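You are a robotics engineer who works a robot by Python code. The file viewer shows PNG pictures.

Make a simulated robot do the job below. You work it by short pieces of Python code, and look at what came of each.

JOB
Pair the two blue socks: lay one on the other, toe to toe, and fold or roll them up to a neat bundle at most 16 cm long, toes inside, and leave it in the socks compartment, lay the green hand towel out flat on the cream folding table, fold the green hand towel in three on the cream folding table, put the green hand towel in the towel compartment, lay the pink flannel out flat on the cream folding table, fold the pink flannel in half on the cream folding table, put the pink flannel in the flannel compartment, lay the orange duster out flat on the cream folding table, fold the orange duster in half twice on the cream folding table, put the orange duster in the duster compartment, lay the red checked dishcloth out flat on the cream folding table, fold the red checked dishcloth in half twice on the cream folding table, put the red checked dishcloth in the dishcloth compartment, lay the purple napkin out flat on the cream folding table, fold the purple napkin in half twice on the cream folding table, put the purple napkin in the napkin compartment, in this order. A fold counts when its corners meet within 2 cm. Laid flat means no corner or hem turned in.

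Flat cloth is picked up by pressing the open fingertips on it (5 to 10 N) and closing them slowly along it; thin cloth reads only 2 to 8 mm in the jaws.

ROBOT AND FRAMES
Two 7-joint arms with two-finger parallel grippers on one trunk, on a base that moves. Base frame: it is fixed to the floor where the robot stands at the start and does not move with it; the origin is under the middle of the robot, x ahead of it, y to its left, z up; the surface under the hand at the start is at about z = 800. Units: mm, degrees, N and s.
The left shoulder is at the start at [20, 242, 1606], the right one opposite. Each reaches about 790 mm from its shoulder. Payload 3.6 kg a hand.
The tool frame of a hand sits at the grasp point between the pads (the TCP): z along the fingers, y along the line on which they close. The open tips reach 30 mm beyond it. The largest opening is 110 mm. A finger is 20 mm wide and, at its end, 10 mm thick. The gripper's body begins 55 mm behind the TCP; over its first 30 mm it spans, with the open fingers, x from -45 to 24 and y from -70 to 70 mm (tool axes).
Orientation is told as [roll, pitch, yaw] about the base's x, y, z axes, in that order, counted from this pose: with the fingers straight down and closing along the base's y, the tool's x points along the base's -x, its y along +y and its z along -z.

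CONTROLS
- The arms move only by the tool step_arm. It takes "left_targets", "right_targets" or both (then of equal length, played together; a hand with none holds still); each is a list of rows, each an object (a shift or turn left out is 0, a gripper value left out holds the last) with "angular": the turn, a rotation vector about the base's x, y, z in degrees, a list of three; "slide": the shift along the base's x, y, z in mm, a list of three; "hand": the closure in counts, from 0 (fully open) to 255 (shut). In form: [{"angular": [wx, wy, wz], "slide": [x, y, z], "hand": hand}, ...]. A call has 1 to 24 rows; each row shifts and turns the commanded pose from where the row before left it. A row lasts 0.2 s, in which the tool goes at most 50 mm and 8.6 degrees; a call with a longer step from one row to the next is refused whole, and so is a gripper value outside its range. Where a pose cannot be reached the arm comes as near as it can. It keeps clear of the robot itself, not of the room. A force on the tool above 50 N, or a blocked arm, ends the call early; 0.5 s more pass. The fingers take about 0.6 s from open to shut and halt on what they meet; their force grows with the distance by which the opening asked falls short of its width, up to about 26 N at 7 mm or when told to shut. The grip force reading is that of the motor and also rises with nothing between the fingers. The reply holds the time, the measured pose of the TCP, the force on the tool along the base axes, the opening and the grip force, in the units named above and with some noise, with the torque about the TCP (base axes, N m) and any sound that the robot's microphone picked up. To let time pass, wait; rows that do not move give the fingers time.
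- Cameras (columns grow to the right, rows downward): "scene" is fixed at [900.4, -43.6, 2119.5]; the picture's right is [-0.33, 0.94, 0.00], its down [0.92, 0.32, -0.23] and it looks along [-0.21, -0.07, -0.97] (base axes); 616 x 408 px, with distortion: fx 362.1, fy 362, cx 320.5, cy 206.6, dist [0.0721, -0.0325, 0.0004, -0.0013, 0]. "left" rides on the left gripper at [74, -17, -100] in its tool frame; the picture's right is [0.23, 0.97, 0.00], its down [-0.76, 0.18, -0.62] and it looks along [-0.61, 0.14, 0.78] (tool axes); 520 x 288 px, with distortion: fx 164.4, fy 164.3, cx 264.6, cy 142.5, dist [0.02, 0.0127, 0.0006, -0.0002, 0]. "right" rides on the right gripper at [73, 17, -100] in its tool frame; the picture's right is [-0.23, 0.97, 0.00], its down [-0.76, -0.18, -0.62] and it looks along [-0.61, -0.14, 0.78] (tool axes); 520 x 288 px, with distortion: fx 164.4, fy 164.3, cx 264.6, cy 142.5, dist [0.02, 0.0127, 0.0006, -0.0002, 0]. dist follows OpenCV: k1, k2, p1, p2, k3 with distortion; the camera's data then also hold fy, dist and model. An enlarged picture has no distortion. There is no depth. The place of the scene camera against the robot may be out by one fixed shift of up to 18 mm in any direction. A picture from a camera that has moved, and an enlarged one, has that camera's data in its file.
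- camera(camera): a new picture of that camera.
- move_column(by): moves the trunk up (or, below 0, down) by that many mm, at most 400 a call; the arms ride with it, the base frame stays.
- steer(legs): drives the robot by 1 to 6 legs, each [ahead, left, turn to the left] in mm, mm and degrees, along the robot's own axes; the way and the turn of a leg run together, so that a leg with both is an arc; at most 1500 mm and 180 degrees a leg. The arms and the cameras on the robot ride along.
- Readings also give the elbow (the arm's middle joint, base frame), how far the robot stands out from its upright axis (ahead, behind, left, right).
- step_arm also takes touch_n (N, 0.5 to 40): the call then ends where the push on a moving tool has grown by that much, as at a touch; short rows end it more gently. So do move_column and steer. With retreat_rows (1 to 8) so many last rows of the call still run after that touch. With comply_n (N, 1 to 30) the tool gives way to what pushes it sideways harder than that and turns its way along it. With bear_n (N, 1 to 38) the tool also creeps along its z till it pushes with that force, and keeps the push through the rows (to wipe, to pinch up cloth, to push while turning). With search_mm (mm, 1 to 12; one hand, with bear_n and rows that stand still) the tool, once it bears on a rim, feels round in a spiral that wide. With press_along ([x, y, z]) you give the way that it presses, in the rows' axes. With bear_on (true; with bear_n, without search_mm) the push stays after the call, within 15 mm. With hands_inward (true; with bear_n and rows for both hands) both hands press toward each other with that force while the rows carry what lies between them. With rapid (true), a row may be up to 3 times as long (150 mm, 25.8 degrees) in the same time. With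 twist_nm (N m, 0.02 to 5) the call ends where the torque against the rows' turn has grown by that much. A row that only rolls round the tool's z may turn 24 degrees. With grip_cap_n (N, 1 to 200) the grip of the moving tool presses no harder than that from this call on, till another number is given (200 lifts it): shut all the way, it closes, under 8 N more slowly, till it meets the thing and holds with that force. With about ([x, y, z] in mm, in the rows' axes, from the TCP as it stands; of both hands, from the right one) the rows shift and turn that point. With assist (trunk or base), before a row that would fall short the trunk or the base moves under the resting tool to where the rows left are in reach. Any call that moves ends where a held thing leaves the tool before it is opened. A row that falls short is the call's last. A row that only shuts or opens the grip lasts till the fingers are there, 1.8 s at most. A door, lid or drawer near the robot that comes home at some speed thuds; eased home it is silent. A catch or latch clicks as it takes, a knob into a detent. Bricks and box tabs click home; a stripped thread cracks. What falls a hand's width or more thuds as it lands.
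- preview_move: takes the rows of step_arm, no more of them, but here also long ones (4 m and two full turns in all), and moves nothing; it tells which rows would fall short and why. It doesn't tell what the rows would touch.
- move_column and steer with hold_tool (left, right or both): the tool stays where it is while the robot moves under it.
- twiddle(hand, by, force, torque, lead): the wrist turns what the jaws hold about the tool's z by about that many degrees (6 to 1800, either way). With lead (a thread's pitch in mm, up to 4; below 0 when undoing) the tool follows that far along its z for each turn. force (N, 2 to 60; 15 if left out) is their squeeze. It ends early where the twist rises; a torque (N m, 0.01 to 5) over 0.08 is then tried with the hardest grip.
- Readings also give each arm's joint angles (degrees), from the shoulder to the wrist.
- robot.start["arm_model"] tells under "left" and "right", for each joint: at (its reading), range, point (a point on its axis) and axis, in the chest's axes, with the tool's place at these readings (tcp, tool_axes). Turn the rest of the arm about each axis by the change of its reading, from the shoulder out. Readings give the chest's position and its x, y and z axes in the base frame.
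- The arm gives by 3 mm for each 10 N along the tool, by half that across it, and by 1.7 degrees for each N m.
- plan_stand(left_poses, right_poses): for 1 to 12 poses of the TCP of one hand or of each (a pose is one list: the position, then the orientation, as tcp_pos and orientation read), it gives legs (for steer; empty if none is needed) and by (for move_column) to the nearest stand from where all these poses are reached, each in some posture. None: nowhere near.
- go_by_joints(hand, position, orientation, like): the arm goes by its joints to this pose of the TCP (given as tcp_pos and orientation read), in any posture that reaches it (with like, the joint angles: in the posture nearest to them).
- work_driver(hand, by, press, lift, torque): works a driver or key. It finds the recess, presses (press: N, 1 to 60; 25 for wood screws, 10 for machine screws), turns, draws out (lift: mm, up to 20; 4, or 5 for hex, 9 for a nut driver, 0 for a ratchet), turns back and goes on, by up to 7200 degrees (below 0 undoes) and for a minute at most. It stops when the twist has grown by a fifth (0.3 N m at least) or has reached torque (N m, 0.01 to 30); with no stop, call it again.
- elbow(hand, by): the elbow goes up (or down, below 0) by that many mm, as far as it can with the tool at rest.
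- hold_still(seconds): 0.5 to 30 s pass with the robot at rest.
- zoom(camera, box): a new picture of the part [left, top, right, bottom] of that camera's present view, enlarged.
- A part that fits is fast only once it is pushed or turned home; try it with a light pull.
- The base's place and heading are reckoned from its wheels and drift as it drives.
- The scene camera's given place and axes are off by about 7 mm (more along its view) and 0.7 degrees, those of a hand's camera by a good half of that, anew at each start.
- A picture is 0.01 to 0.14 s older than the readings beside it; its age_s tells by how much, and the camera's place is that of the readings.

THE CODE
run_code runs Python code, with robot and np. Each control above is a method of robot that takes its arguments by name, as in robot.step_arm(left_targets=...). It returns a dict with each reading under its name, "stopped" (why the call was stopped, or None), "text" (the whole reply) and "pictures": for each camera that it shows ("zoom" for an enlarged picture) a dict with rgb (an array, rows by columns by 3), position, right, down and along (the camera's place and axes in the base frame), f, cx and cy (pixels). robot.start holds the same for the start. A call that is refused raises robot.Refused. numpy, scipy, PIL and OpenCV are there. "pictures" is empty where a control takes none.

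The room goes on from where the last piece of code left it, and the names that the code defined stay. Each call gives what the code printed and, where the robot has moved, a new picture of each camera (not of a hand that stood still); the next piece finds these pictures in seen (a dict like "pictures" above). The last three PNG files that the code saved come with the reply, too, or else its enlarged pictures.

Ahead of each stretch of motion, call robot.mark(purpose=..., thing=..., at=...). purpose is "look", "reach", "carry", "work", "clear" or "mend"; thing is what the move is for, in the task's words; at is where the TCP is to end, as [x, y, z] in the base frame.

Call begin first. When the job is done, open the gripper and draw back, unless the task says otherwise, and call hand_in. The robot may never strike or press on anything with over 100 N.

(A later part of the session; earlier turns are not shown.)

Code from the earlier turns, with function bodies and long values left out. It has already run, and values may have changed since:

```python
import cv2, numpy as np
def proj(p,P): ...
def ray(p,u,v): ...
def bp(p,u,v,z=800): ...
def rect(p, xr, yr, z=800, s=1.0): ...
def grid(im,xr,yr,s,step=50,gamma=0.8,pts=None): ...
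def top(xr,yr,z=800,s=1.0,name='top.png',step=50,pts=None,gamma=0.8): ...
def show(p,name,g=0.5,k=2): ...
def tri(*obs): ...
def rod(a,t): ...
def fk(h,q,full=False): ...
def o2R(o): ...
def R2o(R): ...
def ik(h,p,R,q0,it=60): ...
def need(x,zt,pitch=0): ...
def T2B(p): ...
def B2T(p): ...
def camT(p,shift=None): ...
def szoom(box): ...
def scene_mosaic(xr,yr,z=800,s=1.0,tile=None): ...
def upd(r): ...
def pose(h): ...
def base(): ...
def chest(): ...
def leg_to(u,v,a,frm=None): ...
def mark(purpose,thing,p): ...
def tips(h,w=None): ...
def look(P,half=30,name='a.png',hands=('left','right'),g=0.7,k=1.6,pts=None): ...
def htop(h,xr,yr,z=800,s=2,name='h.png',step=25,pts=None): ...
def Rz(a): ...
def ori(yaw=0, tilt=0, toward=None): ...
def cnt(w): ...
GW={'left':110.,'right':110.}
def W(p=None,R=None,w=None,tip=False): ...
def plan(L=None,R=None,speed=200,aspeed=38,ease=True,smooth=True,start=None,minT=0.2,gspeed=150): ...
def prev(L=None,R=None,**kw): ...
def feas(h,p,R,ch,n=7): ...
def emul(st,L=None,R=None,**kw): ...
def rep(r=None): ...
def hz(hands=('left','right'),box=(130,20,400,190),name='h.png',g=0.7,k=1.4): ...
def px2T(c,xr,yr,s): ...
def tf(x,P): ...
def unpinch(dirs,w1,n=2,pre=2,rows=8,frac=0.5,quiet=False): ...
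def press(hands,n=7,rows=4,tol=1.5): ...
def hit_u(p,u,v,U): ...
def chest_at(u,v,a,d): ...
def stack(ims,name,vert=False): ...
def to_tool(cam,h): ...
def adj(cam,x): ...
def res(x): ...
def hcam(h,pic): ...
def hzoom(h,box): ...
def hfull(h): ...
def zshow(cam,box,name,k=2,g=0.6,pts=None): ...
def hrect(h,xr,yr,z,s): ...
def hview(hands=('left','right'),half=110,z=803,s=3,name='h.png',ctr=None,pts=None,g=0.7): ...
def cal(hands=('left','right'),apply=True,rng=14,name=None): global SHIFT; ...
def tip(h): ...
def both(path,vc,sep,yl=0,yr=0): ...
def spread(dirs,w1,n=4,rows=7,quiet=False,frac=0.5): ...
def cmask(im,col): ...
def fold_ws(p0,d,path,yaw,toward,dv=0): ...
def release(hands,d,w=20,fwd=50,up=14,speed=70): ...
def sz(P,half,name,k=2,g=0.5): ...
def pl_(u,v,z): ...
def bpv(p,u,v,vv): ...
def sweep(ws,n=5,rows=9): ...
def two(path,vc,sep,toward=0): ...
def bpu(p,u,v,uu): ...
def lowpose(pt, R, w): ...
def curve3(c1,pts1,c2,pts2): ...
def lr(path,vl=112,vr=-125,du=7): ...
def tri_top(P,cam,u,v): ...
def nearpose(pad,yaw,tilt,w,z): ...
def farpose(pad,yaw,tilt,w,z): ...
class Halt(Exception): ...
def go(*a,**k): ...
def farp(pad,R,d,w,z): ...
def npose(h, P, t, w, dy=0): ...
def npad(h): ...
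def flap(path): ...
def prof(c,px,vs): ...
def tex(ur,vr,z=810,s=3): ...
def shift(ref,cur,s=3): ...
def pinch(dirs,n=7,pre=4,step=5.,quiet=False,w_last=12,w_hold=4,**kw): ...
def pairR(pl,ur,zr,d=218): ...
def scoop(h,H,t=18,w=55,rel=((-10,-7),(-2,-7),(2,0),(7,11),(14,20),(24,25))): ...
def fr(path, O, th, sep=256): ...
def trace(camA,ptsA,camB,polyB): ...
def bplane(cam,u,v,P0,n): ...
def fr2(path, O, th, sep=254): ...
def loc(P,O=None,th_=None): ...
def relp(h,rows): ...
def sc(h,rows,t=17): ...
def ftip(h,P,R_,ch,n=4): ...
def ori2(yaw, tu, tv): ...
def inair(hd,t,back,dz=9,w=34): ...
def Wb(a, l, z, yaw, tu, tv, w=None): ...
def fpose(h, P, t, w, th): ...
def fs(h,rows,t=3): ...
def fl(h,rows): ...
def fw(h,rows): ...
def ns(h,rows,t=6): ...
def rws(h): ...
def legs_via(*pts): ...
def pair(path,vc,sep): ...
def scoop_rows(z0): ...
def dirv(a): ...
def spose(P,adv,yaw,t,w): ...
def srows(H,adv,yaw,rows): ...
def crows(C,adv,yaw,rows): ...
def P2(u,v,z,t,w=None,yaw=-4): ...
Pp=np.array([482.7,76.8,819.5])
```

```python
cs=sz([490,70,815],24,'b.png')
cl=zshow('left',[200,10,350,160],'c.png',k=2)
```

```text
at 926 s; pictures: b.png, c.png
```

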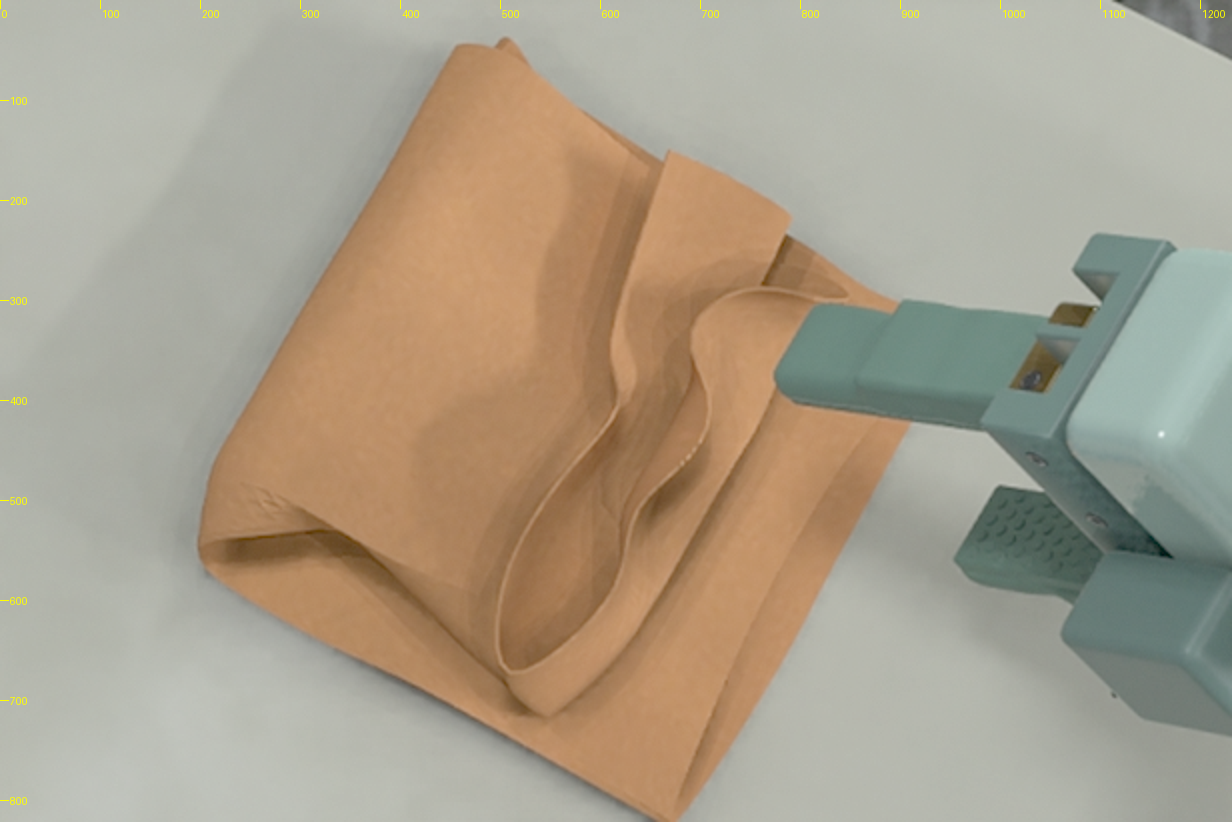

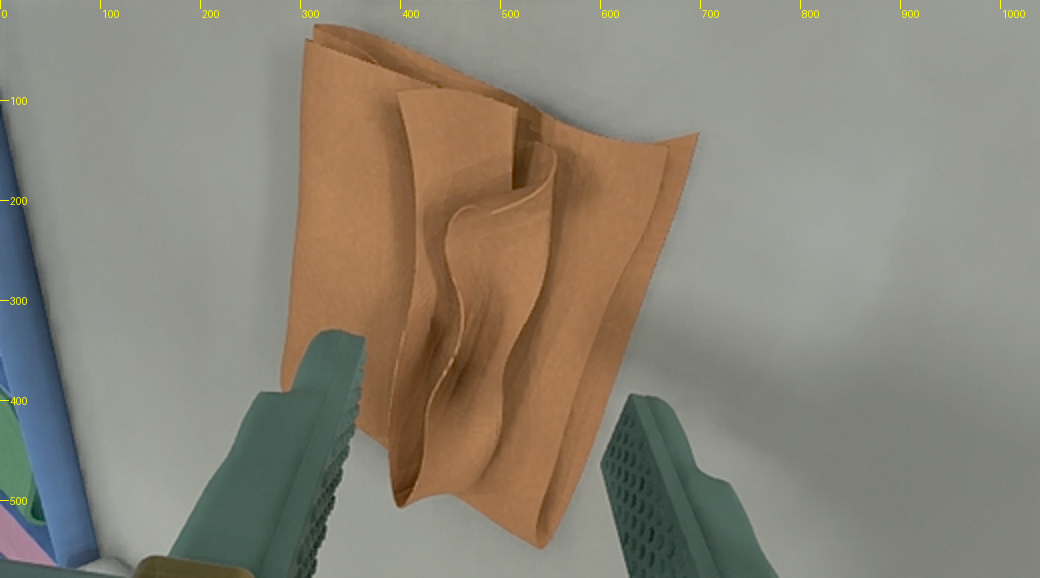

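```python
print(bp(cl,543,548,805),bp(cs,672,820,805), bp(cl,699,133,802))
print(bp(cl,306,40,808),bp(cs,457,45,808))
inner=[(667,151),(640,240),(622,300),(612,355),(618,400),(590,450),(545,500),(512,555),(497,620),(502,660),(520,673)]
outer=[(745,289),(712,303),(694,335),(700,375),(710,405),(697,450),(650,495),(628,540),(615,595),(570,648),(520,673)]
print(trace(cl,[(398,93),(412,170),(416,240),(408,310),(398,370),(389,440)],cs,inner).round(0))
print(trace(cl,[(470,208),(447,235),(452,275),(463,315),(450,368),(430,405),(420,470),(402,506)],cs,outer).round(0))
print(tri((cl,398,93),(cs,667,151)),tri((cl,517,108),(cs,791,217)),tri((cl,402,506),(cs,520,673)),tri((cl,556,160),(cs,848,295)))
```

```text
[561. 123. 805.] [561.6 122.1 805. ] [429.8 128.7 802. ]
[431.3  -6.4 808. ] [426.8   0.9 808. ]
[[436.  54. 827.   0.]
 [454.  58. 822.   0.]
 [472.  62. 821.   0.]
 [490.  69. 830.   0.]
 [509.  68. 830.   0.]
 [537.  66. 829.   0.]]
[[459.  78. 819.   0.]
 [466.  78. 827.   0.]
 [475.  82. 828.   0.]
 [484.  88. 828.   0.]
 [501.  87. 828.   0.]
 [513.  86. 833.   0.]
 [534.  88. 837.   0.]
 [548.  86. 841.   1.]]
(array([435.2,  54.3, 827.7]), array([1.3, 1.3])) (array([432.2,  85.1, 816.9]), array([1.6, 1.6])) (array([555.7,  78.8, 832.6]), array([0.4, 0.4])) (array([441.7, 103. , 820. ]), array([0.3, 0.3]))
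at 926 s; pictures: none, as the robot has not moved
```

```python
mark('mend','orange duster',[472,76,845])
go([P2(474,90,865,10,56),P2(472,76,845,0,56),P2(472,76,814,0,56)],None,speed=90)
cl=zshow('left',[170,10,370,150],'c.png',k=2)
```

```text
L [471.6  74.5 843.8] [-0.   0.3 -3.9] w 56.3 gf 0.1 F [ 0.1 -0.1 -0.3] elb [ 315.  320. 1024.] q [  77   43  -75  110  110 -115   97]
R [ 465.3 -459.4  945.1] [-0.2  0.  85.1] w 49.8 gf 0.1 F [-0.5 -0.2  0.6] elb [ 235. -640. 1116.] q [  97   68  -82  112  128 -115   -3]
t 927.7 base [   0.9 -114.6    0. ] chest [  72.4 -116.2 1126.8] bow 12.0 [-240.0, 523.0]
at 928 s; pictures: scene, left, c.png
```

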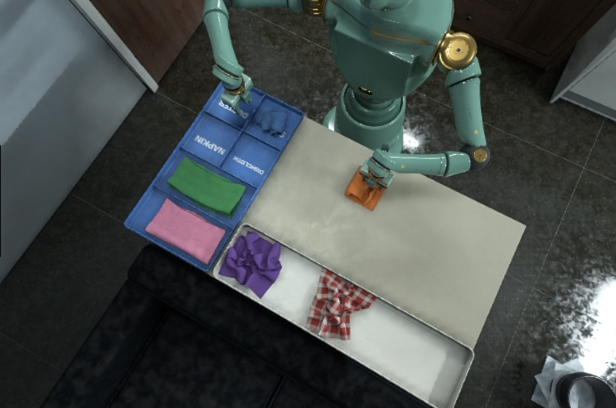

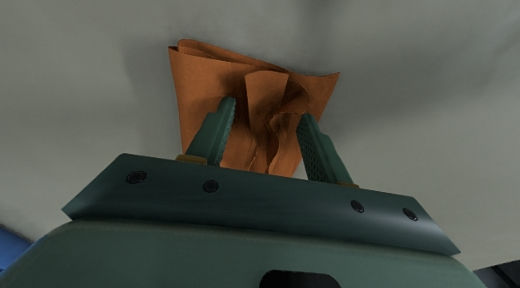

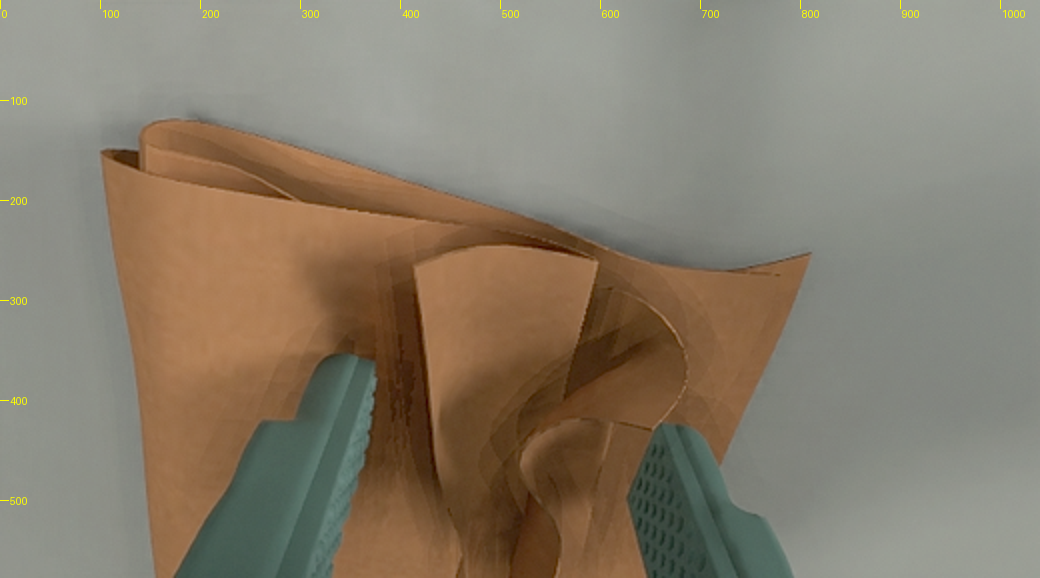

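```python
def SP(u,v,z,t,w): return spose([u,v,z],86,-4,t,w)
go([SP(471,62,813,3,48),SP(472,78,816,5,36),SP(473,92,821,4,22),SP(474,101,823,0,12)],None,speed=30)
cl=zshow('left',[170,10,370,150],'c.png',k=2)
top((380,630),(-100,200),803,3.4,'a.png');
```

```text
L [475.7 107.3 853.1] [ 0.   0.2 -4.4] w 10.4 gf 0.0 F [ 0.5  0.6 -0.4] elb [ 303.  340. 1030.] q [  76   48  -72  110  112 -116   93]
R [ 465.1 -459.3  945.1] [-0.2  0.  85.1] w 49.8 gf 0.0 F [-0.2  0.7 -0.4] elb [ 232. -636. 1112.] q [  97   68  -82  112  128 -115   -3]
t 929.3 base [   0.9 -114.6    0. ] chest [  72.3 -116.1 1126.7] bow 12.0 [-240.0, 523.0]
at 929 s; pictures: scene, left, c.png, a.png
```

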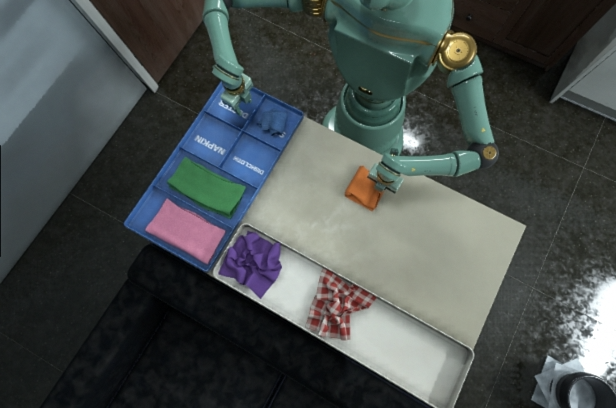

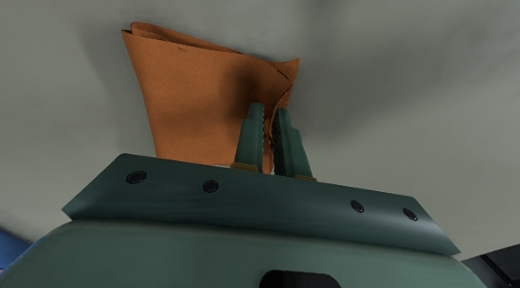

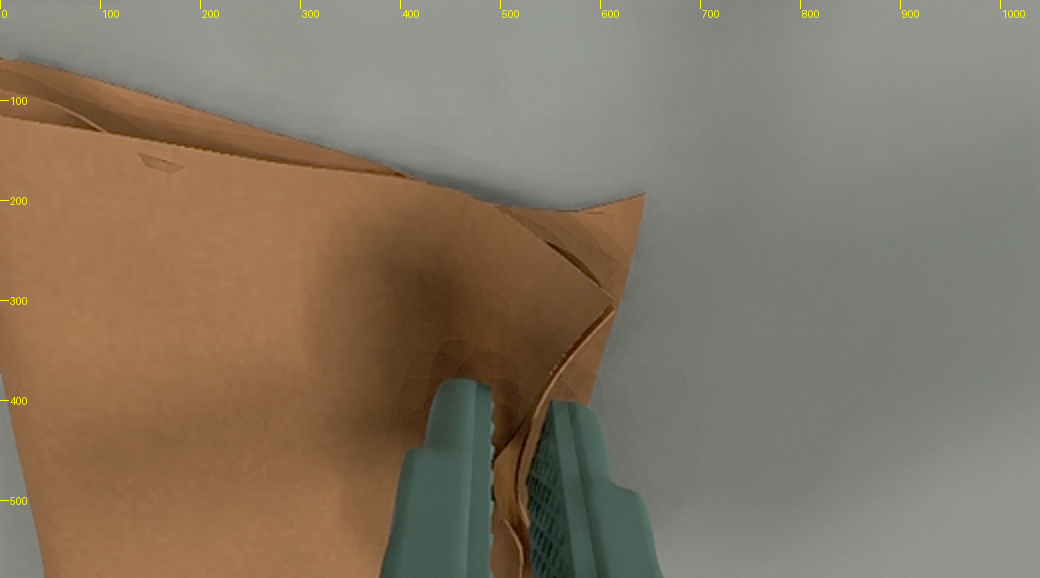

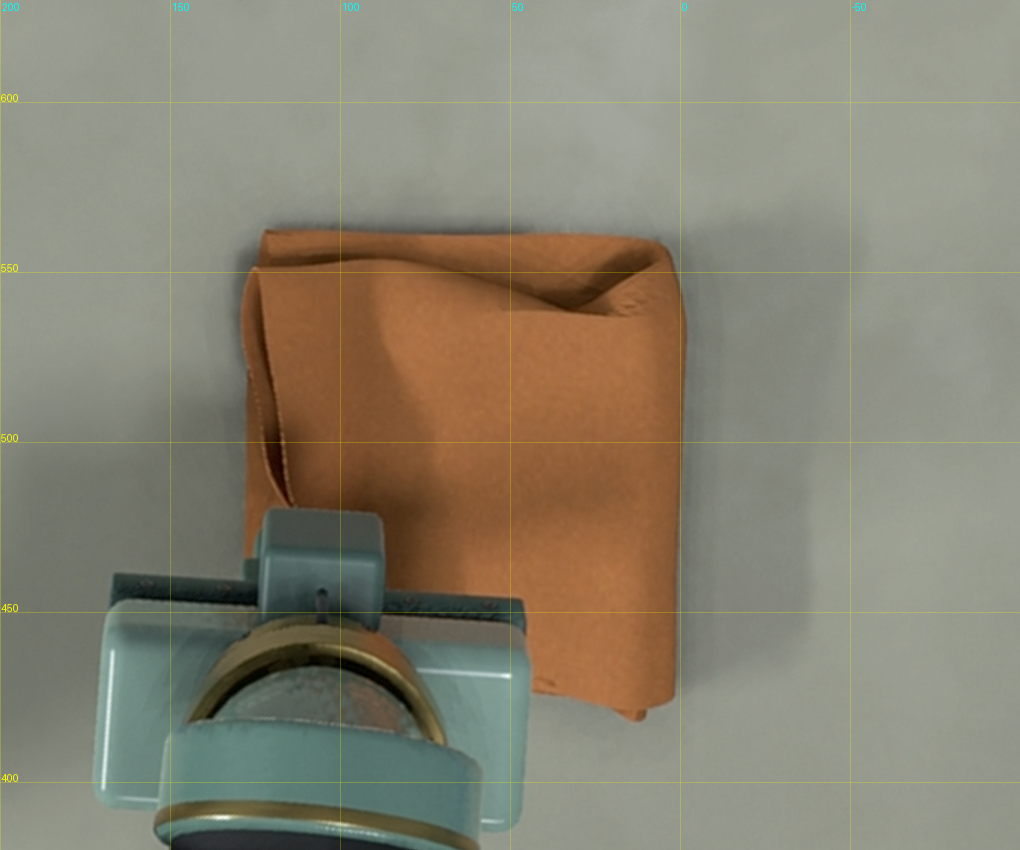

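```python
mark('clear','orange duster',[476,128,890])
go([SP(475,106,824,0,28),SP(475,110,830,0,40),SP(474,110,860,0,44)],None,speed=45)
upd(robot.hold_still(seconds=1.0))
cl=zshow('left',[150,10,350,150],'c.png',k=2)
top((380,630),(-100,200),803,3.4,'a.png');
```

```text
L [474.3 131.6 890. ] [-0.2 -0.4 -3.9] w 43.5 gf 0.1 F [-0.2  0.2  0.2] elb [ 291.  356. 1052.] q [  80   52  -71  112  118 -118   93]
R [ 465.2 -459.4  945.1] [-0.2  0.  85.1] w 49.8 gf 0.1 F [-0.2 -0.3  0.3] elb [ 232. -636. 1112.] q [  97   68  -82  112  128 -115   -3]
t 931.4 base [   0.9 -114.6    0. ] chest [  72.3 -116.2 1126.7] bow 12.0 [-240.0, 523.0]
at 932 s; pictures: scene, left, c.png, a.png
```

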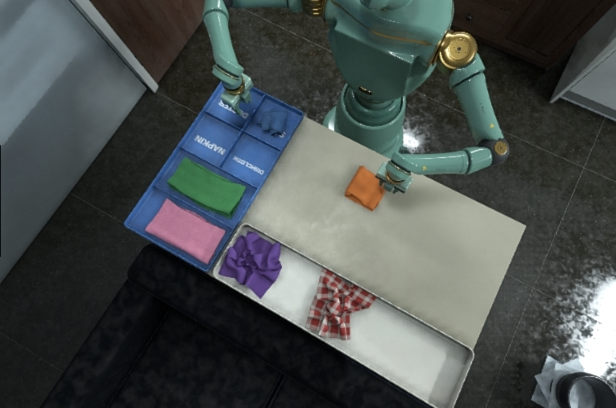

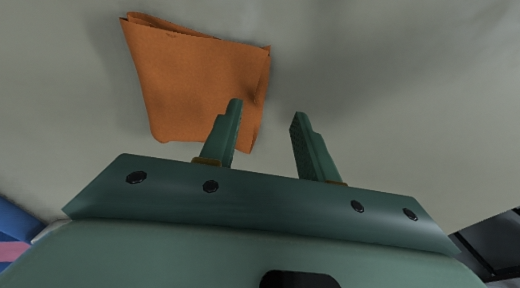

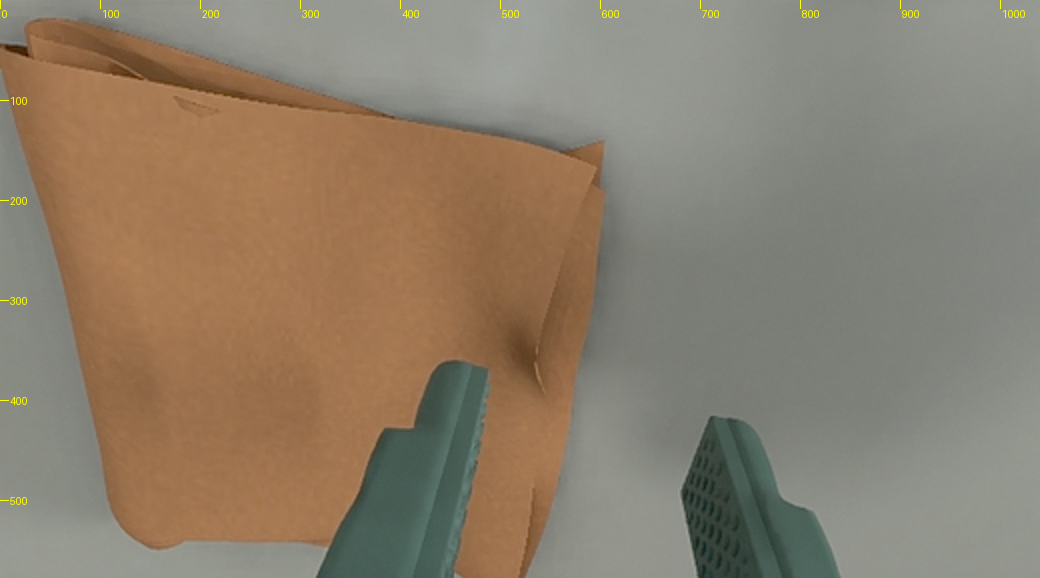

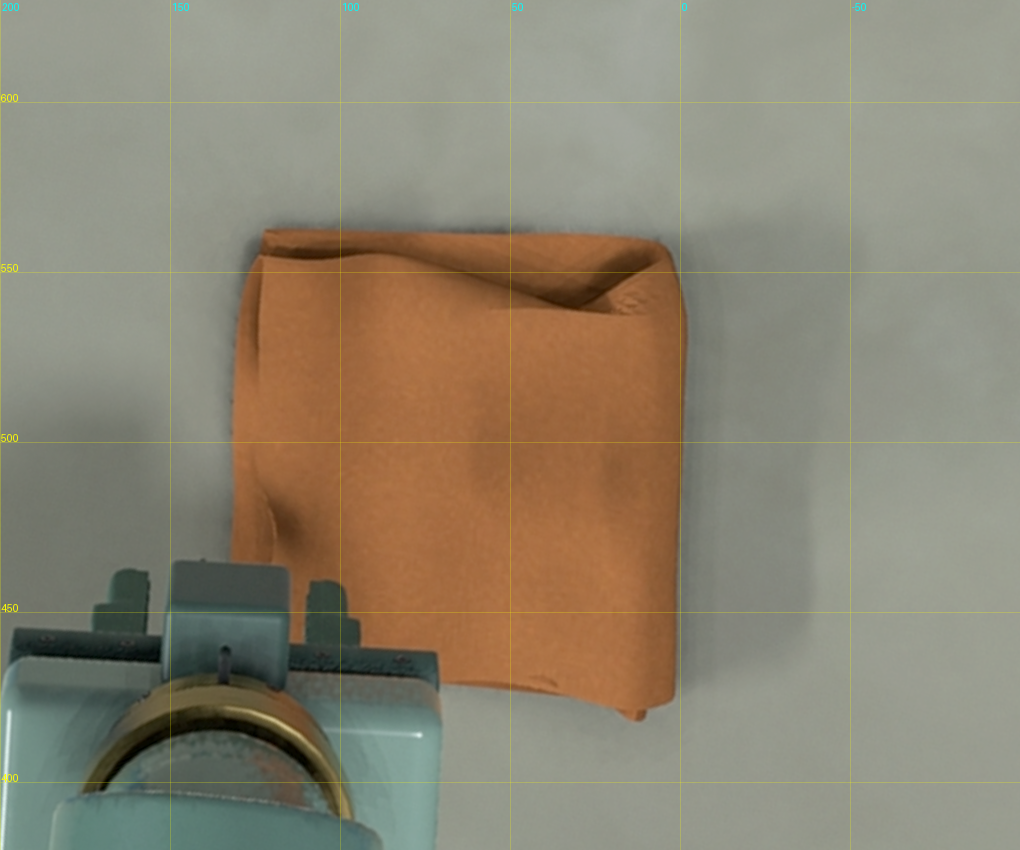

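```python
print(bp(cl,605,141,802),bp(cl,597,168,807),bp(cl,606,192,805))
cl=zshow('left',[230,25,300,75],'c.png',k=2,g=0.5)
sz([490,65,810],24,'b.png');
```

```text
[429.2 126.7 802. ] [434.1 125.6 807. ] [439.1 128.7 805. ]
at 932 s; pictures: c.png, b.png
```

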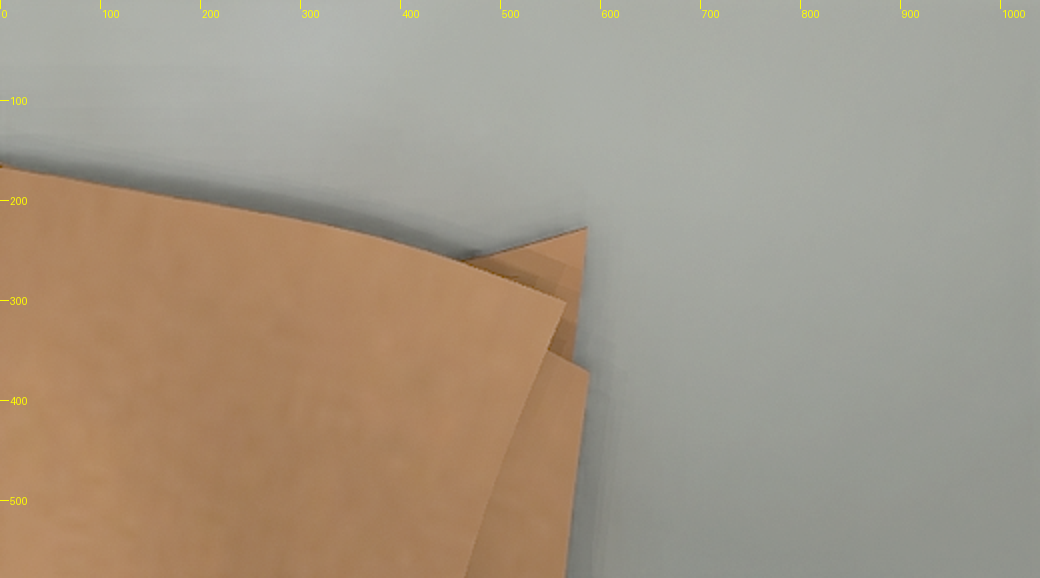

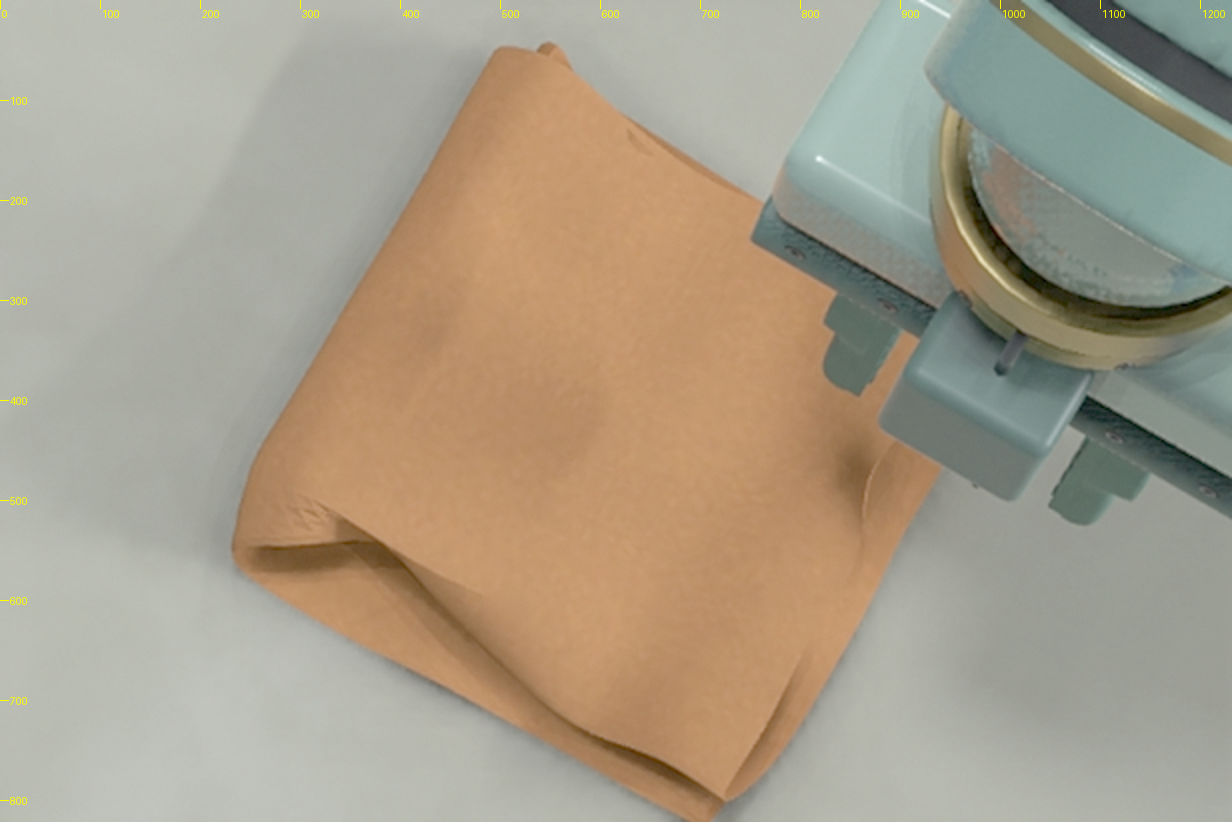

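```python
S=np.array([487,0,0.]);adv=89.;yw=-1.
Rp=[W([475,-250,905],ori(45,0),44,tip=True)]+srows(S,adv,yw,[(-6,860,40,5),(-6,816,40,5)])
Lp=[W([470,220,890],ori(-4,0),tip=True),W([470,260,900],ori(-4,0),tip=True),W([470,260,900],ori(-4,0),tip=True)]
ex=srows(S,adv,yw,[(-6,801,40,5),(28,803,5,5)])+[W([487,50,880],ori(-1,0),tip=True),W([470,60,980],ori(-1,0),tip=True)]
print(prev(Lp,Rp)[1][:300]);print(prev(Lp+[Lp[-1]]*4,Rp+ex)[1][:400])
```

```text
every row is in reach
every row is in reach
at 932 s; pictures: scene
```

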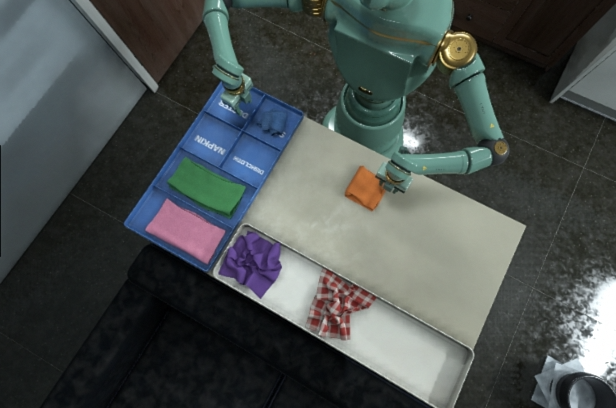

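```python
mark('reach','orange duster',[487,12,848])
go(Lp,Rp[:2]+srows(S,adv,yw,[(-7,822,40,5)]),speed=220)
T=tips('right').reshape(-1,3).copy();T[:,2]-=20
cr=zshow('right',[150,0,390,160],'b.png',k=2,pts=list(T))
top((380,630),(-100,200),803,3.4,'a.png');print(tips('right'))
```

```text
L [470.6 261.2 929.5] [-0.2  0.2 -3.8] w 43.5 gf 0.1 F [ 0.   0.4 -0.8] elb [ 225.  406. 1087.] q [  82   69  -66  107  126 -120   74]
R [486.6  10.3 850.4] [ 4.9  0.2 -1.3] w 39.8 gf 0.2 F [ 0.5  0.8 -0.2] elb [ 393. -275. 1100.] q [  99  -10 -102   66  118  -87  103]
t 936.0 base [   0.9 -114.6    0. ] chest [  72.3 -115.9 1126.7] bow 12.0 [-240.0, 523.0]
[[[496.1  -7.2 818.8]
  [476.1  -6.7 818.8]
  [475.9 -16.7 818. ]
  [495.9 -17.2 817.9]]

 [[497.   32.4 822.2]
  [477.   32.9 822.2]
  [477.2  42.9 823.1]
  [497.2  42.4 823. ]]]
at 936 s; pictures: scene, right, left, b.png, a.png
```

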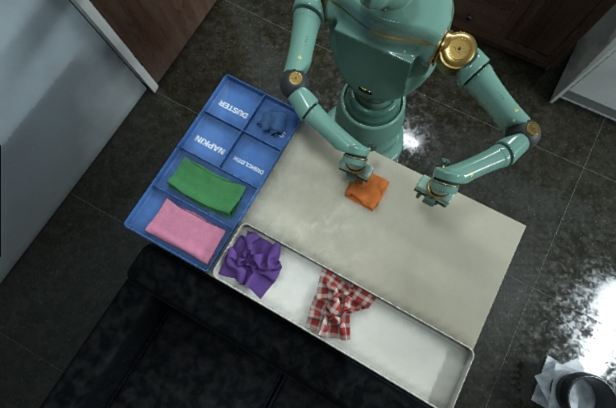

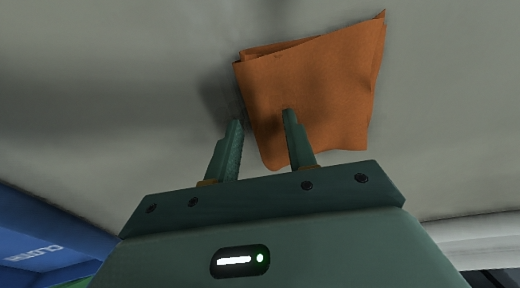

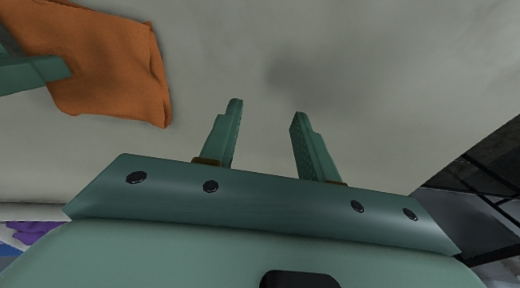

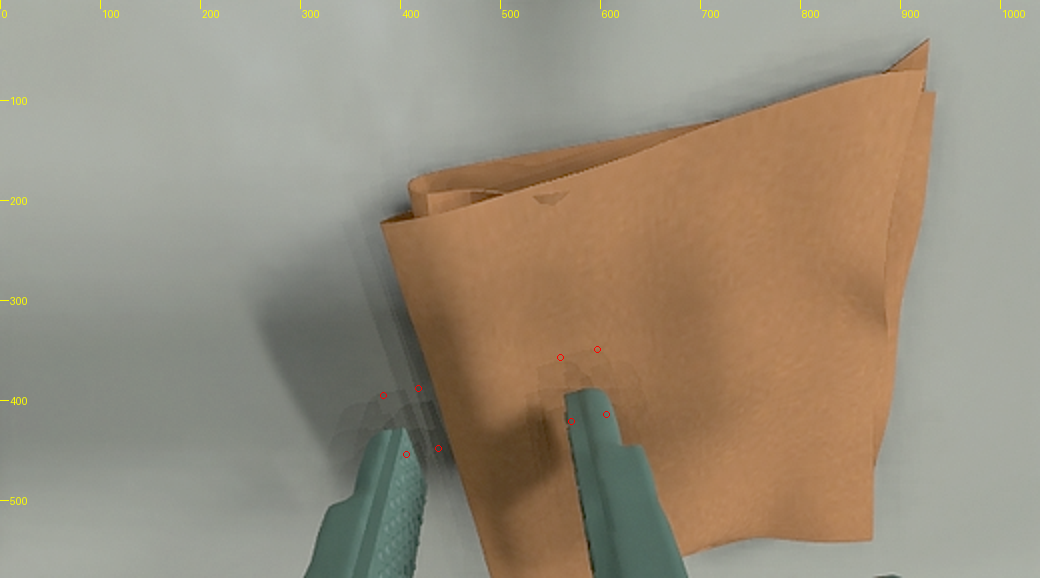

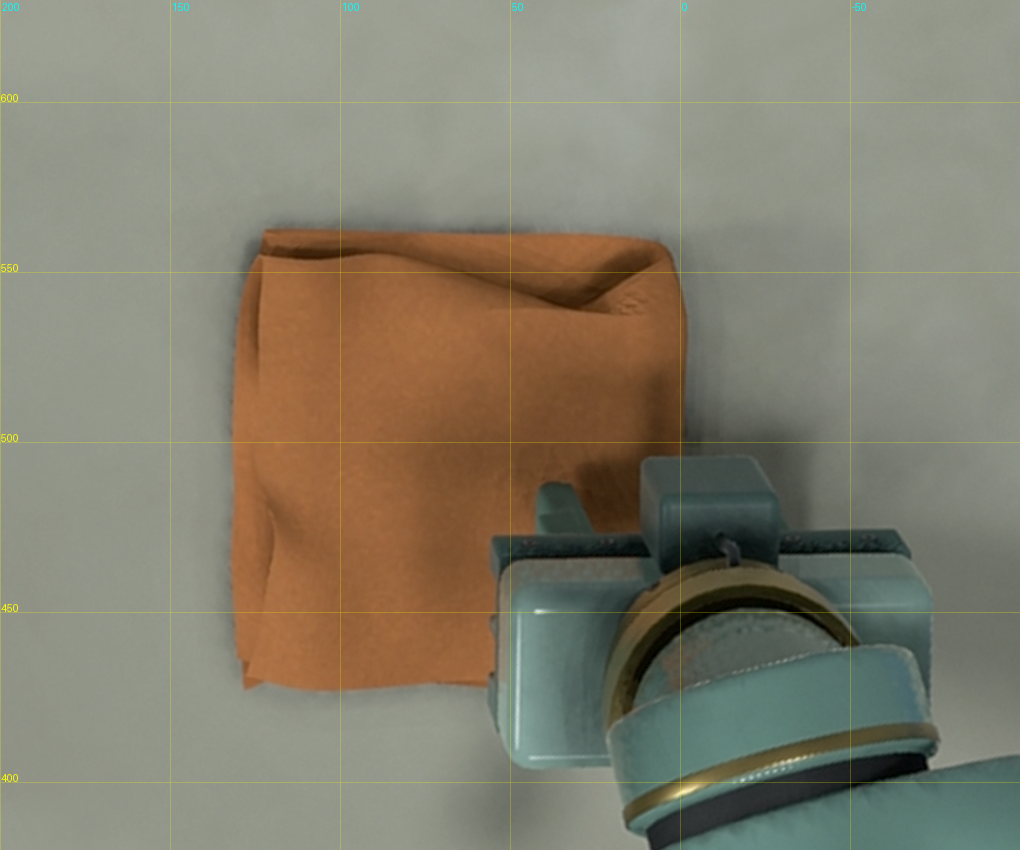

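```python
mark('work','orange duster',[487,26,835])
go(None,srows(S,adv,yw,[(-7,803,37,5)]),speed=50,quiet=True)
r=press(['right'],n=3,rows=2);rep(r);print(tips('right'))
r=pinch({'right':dirv(adv)},n=3,pre=1,step=5,w_last=14,w_hold=6)
cr=zshow('right',[150,10,390,170],'b.png',k=2)
cl=zshow('left',[0,0,200,140],'c.png',k=2)
top((380,630),(-100,200),803,3.4,'a.png');
```

```text
L [470.6 261.1 929.4] [-0.2  0.2 -3.8] w 43.5 gf 0.1 F [-0.1  0.2  0. ] elb [ 225.  406. 1087.] q [  82   69  -66  107  126 -120   74]
R [488.7   9.  832.9] [ 5.1 -0.2 -1. ] w 37.1 gf 0.1 F [0.6 0.7 3. ] elb [ 392. -273. 1086.] q [  96  -10 -103   65  116  -86  102]
t 938.7 base [   0.9 -114.6    0. ] chest [  72.2 -115.8 1126.7] bow 12.0 [-240.0, 523.0]
[[[498.6  -7.  801.4]
  [478.6  -6.6 801.3]
  [478.4 -16.6 800.4]
  [498.4 -16.9 800.5]]

 [[499.2  30.  804.7]
  [479.2  30.3 804.6]
  [479.4  40.3 805.5]
  [499.4  39.9 805.6]]]
L [470.4 261.  929.3] [-0.2  0.2 -3.8] w 43.5 gf 0.0 F [ 0.9 -0.1  0.1] elb [ 225.  406. 1087.] q [  82   69  -66  107  126 -120   74]
R [487.3  25.5 832.6] [ 5.  -0.3 -1. ] w 4.6 gf 15.3 F [-0.3 -0.6  3.5] elb [ 384. -254. 1087.] q [  96  -14 -102   61  116  -86  101]
t 940.6 base [   0.9 -114.6    0. ] chest [  72.2 -116.  1126.6] bow 12.0 [-240.0, 523.0]
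at 941 s; pictures: scene, right, b.png, c.png, a.png
```

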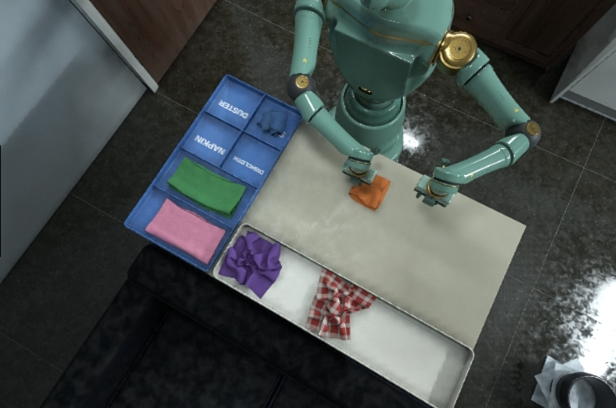

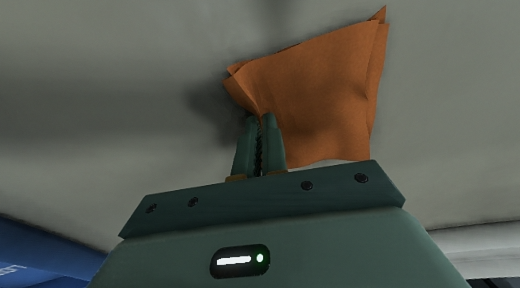

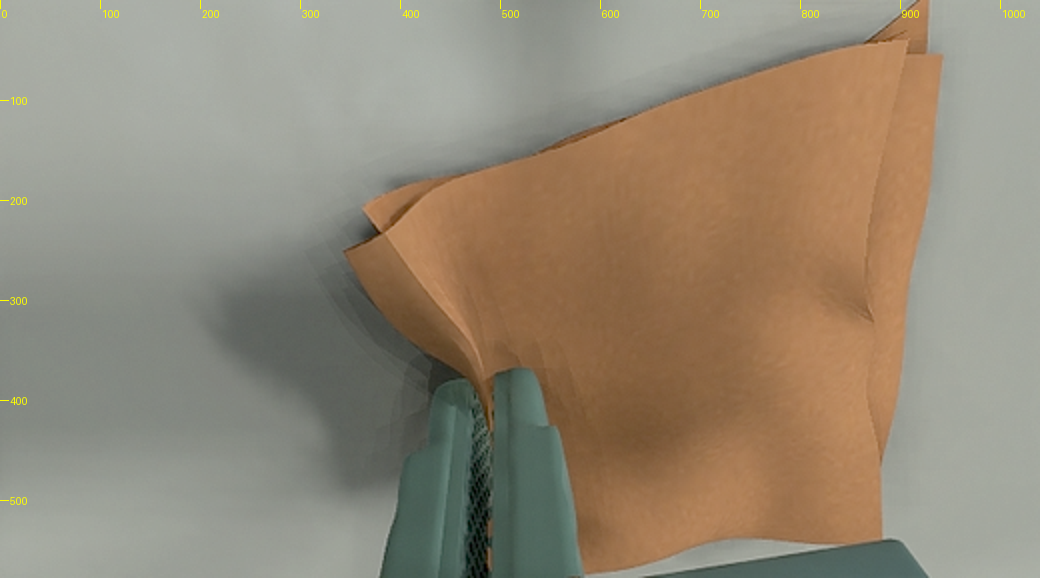

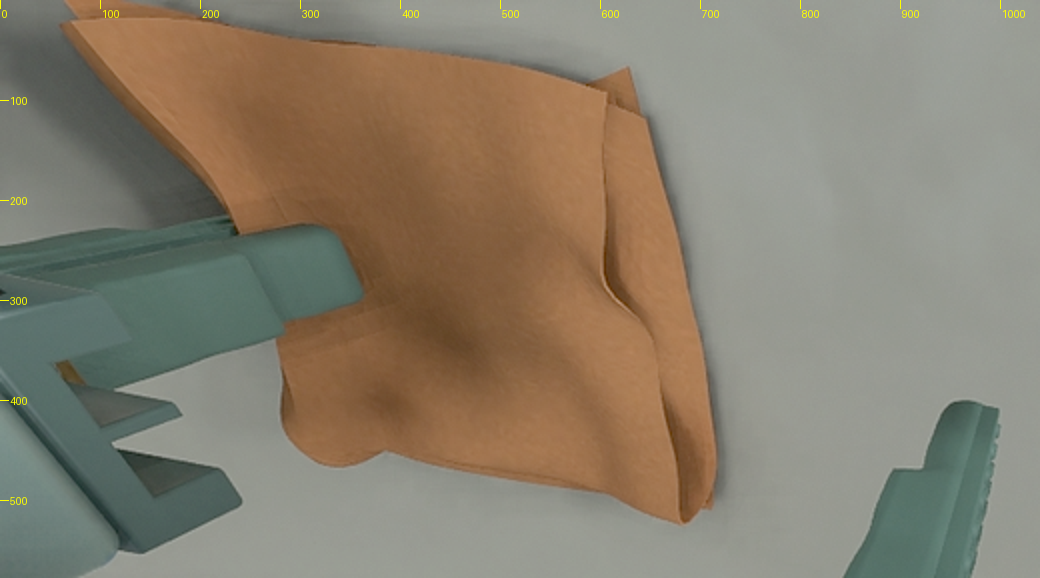

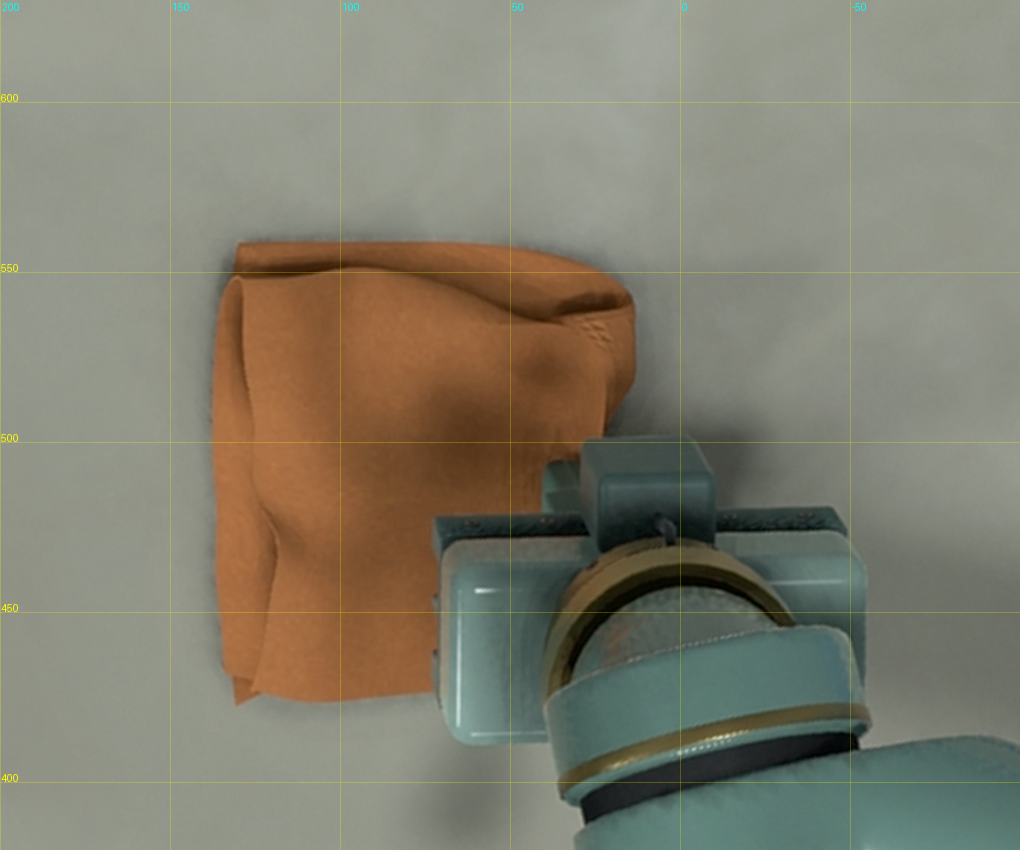

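```python
mark('carry','orange duster',[487,60,900])
GW['right']=0
try: go(None,[W([487,32,825],ori(-1,3,89),tip=True),W([487,50,865],ori(-1,0),tip=True)],speed=70)
except Halt as ex: print('halt',ex)
cr=zshow('right',[150,10,390,170],'b.png',k=2)
cl=zshow('left',[0,0,200,140],'c.png',k=2)
```

```text
L [470.7 261.1 929.3] [-0.2  0.2 -3.8] w 43.5 gf 0.1 F [-0.   0.2 -0.3] elb [ 225.  406. 1087.] q [  82   69  -66  107  126 -120   74]
R [487.1  50.3 895.3] [ 0.2  0.2 -0.9] w 3.6 gf 26.3 F [-0.4 -0.9  0.7] elb [ 368. -213. 1116.] q [ 102  -22  -99   50  127 -100  103]
t 942.2 base [   0.9 -114.6    0. ] chest [  72.4 -115.8 1126.6] bow 12.0 [-240.0, 523.0]
at 942 s; pictures: scene, right, b.png, c.png
```

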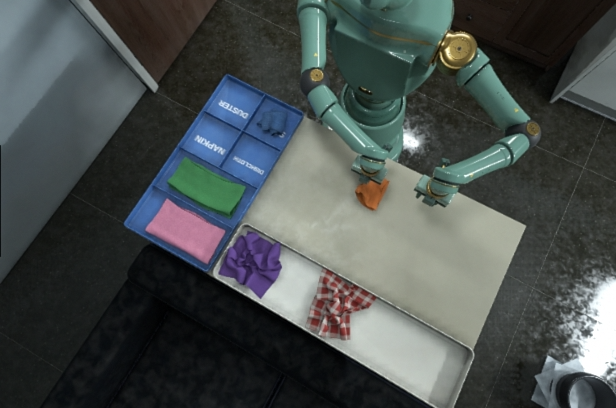

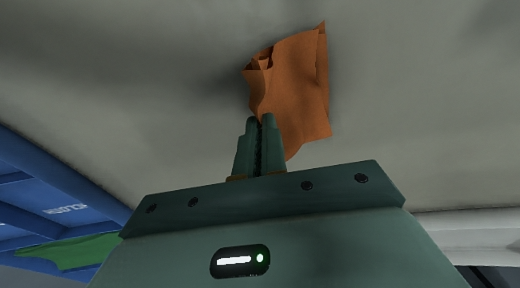

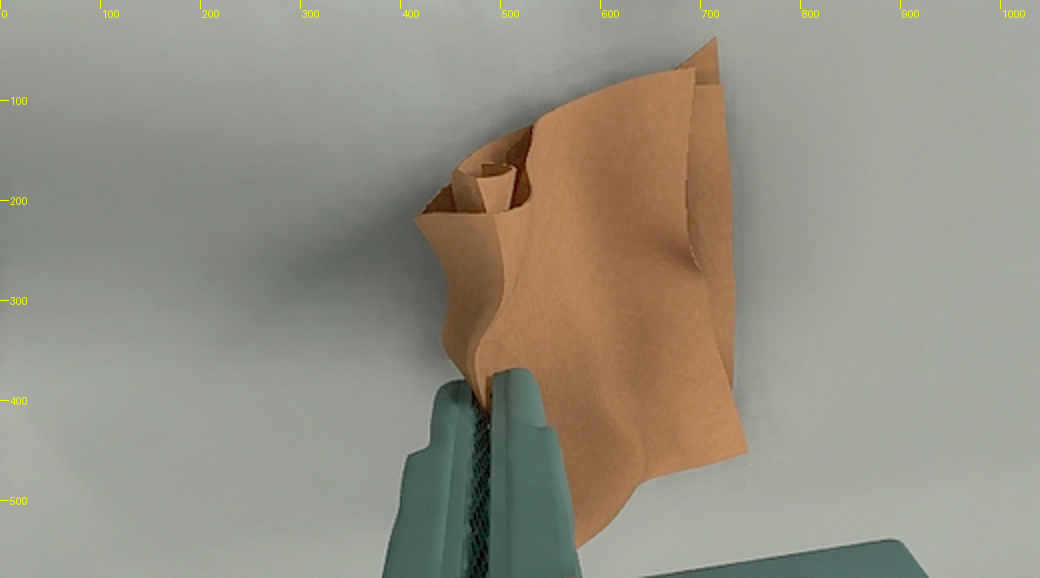

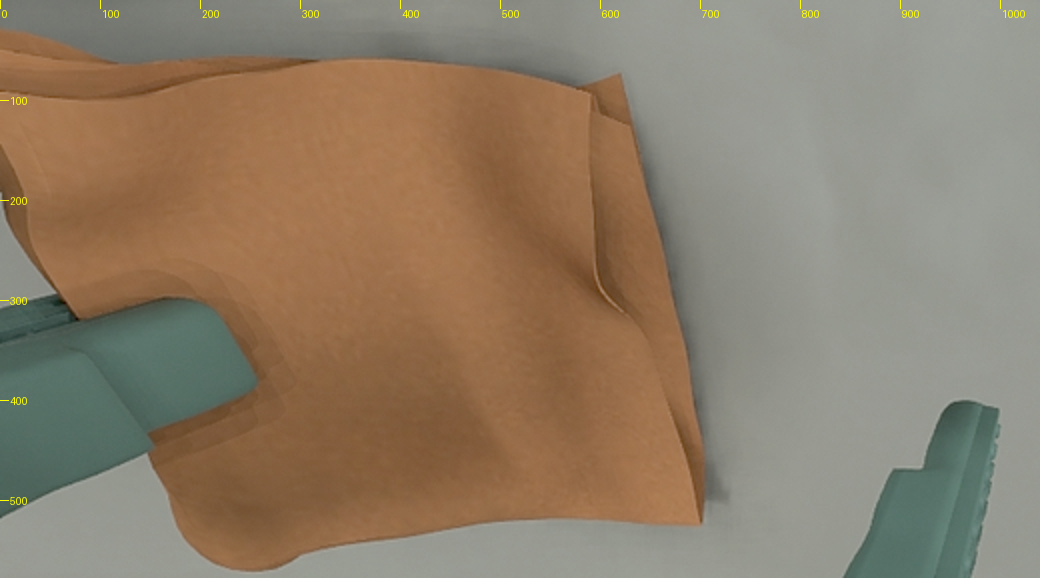

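```python
mark('carry','orange duster',[428,-490,1000])
try: go(None,[W([484,76,915],ori(-1,0),tip=True),W([475,60,955],ori(-1,0),tip=True),W([455,-40,985],ori(0,0),tip=True),W([435,-200,985],ori(0,0),tip=True)],speed=130)
except Halt as ex: print('halt',ex)
r=upd(robot.steer(legs=[leg_to(-3,-410,0,frm=base())]));rep(r)
print(tip('right'))
cr=zshow('right',[130,0,410,160],'b.png',k=2)
top((300,720),(-680,-260),815,2.2,'a.png');
```

```text
Traceback (most recent call last):
  File "code427", line 2, in <module>
    try: go(None,[W([484,76,915],ori(-1,0),tip=True),W([475,60,955],ori(-1,0),tip=True),W([455,-40,985],ori(0,0),tip=True),W([435,-200,985],ori(0,0),tip=True)],speed=130)
         ~~^^^^^^^^^^^^^^^^^^^^^^^^^^^^^^^^^^^^^^^^^^^^^^^^^^^^^^^^^^^^^^^^^^^^^^^^^^^^^^^^^^^^^^^^^^^^^^^^^^^^^^^^^^^^^^^^^^^^^^^^^^^^^^^^^^^^^^^^^^^^^^^^^^^^^^^^^^^^^^^
  File "code160", line 4, in go
    r=_go(*a,**k)
  File "code11", line 66, in go
    if 'every row is in reach' not in t or 'short' in t: raise RuntimeError('not moved: '+t)
                                                         ^^^^^^^^^^^^^^^^^^^^^^^^^^^^^^^^^^^
RuntimeError: not moved: right hand would fall short: row 1, 2 (row 1: joint 2 at its end (1 is at the shoulder); short by 4.0 mm and 0.0 degrees; another posture of the arm reaches the last pose; with assist the robot looks for a place from which the rows are in reach)
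at 942 s; pictures: scene
```

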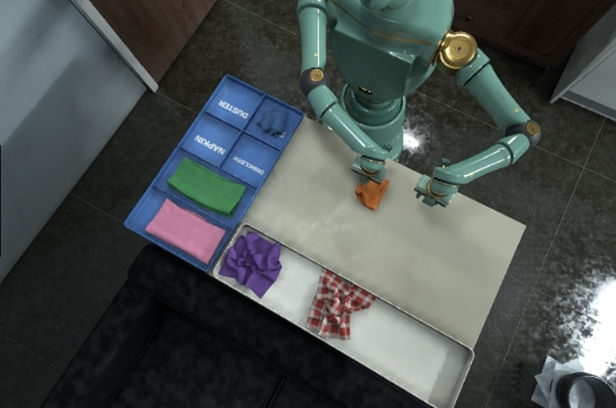

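```python
try: go(None,[W([486,66,915],ori(-1,10,89),tip=True),W([478,45,960],ori(-1,6,89),tip=True),W([455,-50,985],ori(0,0),tip=True),W([435,-200,985],ori(0,0),tip=True)],speed=130)
except Halt as ex: print('halt',ex)
r=upd(robot.steer(legs=[leg_to(-3,-410,0,frm=base())]));rep(r)
print(tip('right'))
cr=zshow('right',[130,0,410,160],'b.png',k=2)
top((300,720),(-680,-260),815,2.2,'a.png');
```

```text
L [470.6 261.1 929.3] [-0.2  0.2 -3.8] w 43.5 gf 0.0 F [0.4 0.1 0. ] elb [ 225.  406. 1087.] q [  82   69  -66  107  126 -120   73]
R [ 435.7 -200.8 1016. ] [-0.3  0.3 -0. ] w 3.6 gf 26.4 F [ 0.1 -0.2  0. ] elb [ 364. -483. 1216.] q [ 121   29  -96  111  140 -105  114]
t 945.5 base [   0.9 -114.6    0. ] chest [  72.5 -116.  1126.6] bow 12.0 [-240.0, 523.0]
L [464.7 -33.  929.5] [-0.1  0.2 -3.5] w 43.5 gf 0.1 F [-1.2 -0.1 -0.5] elb [ 216.  113. 1085.] q [  82   69  -66  107  126 -120   74]
R [ 433.8 -494.5 1015.6] [-0.2  0.1  0.3] w 3.6 gf 25.6 F [-0.2  0.5 -0.3] elb [ 364. -776. 1217.] q [ 121   28  -96  111  140 -105  115]
t 948.1 base [  -4.9 -413.3    0.7] chest [  68.7 -412.4 1126.2] bow 12.0 [-240.0, 523.0]
[ 433.7 -494.6  985.6]
at 950 s; pictures: scene, right, left, b.png, a.png
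```

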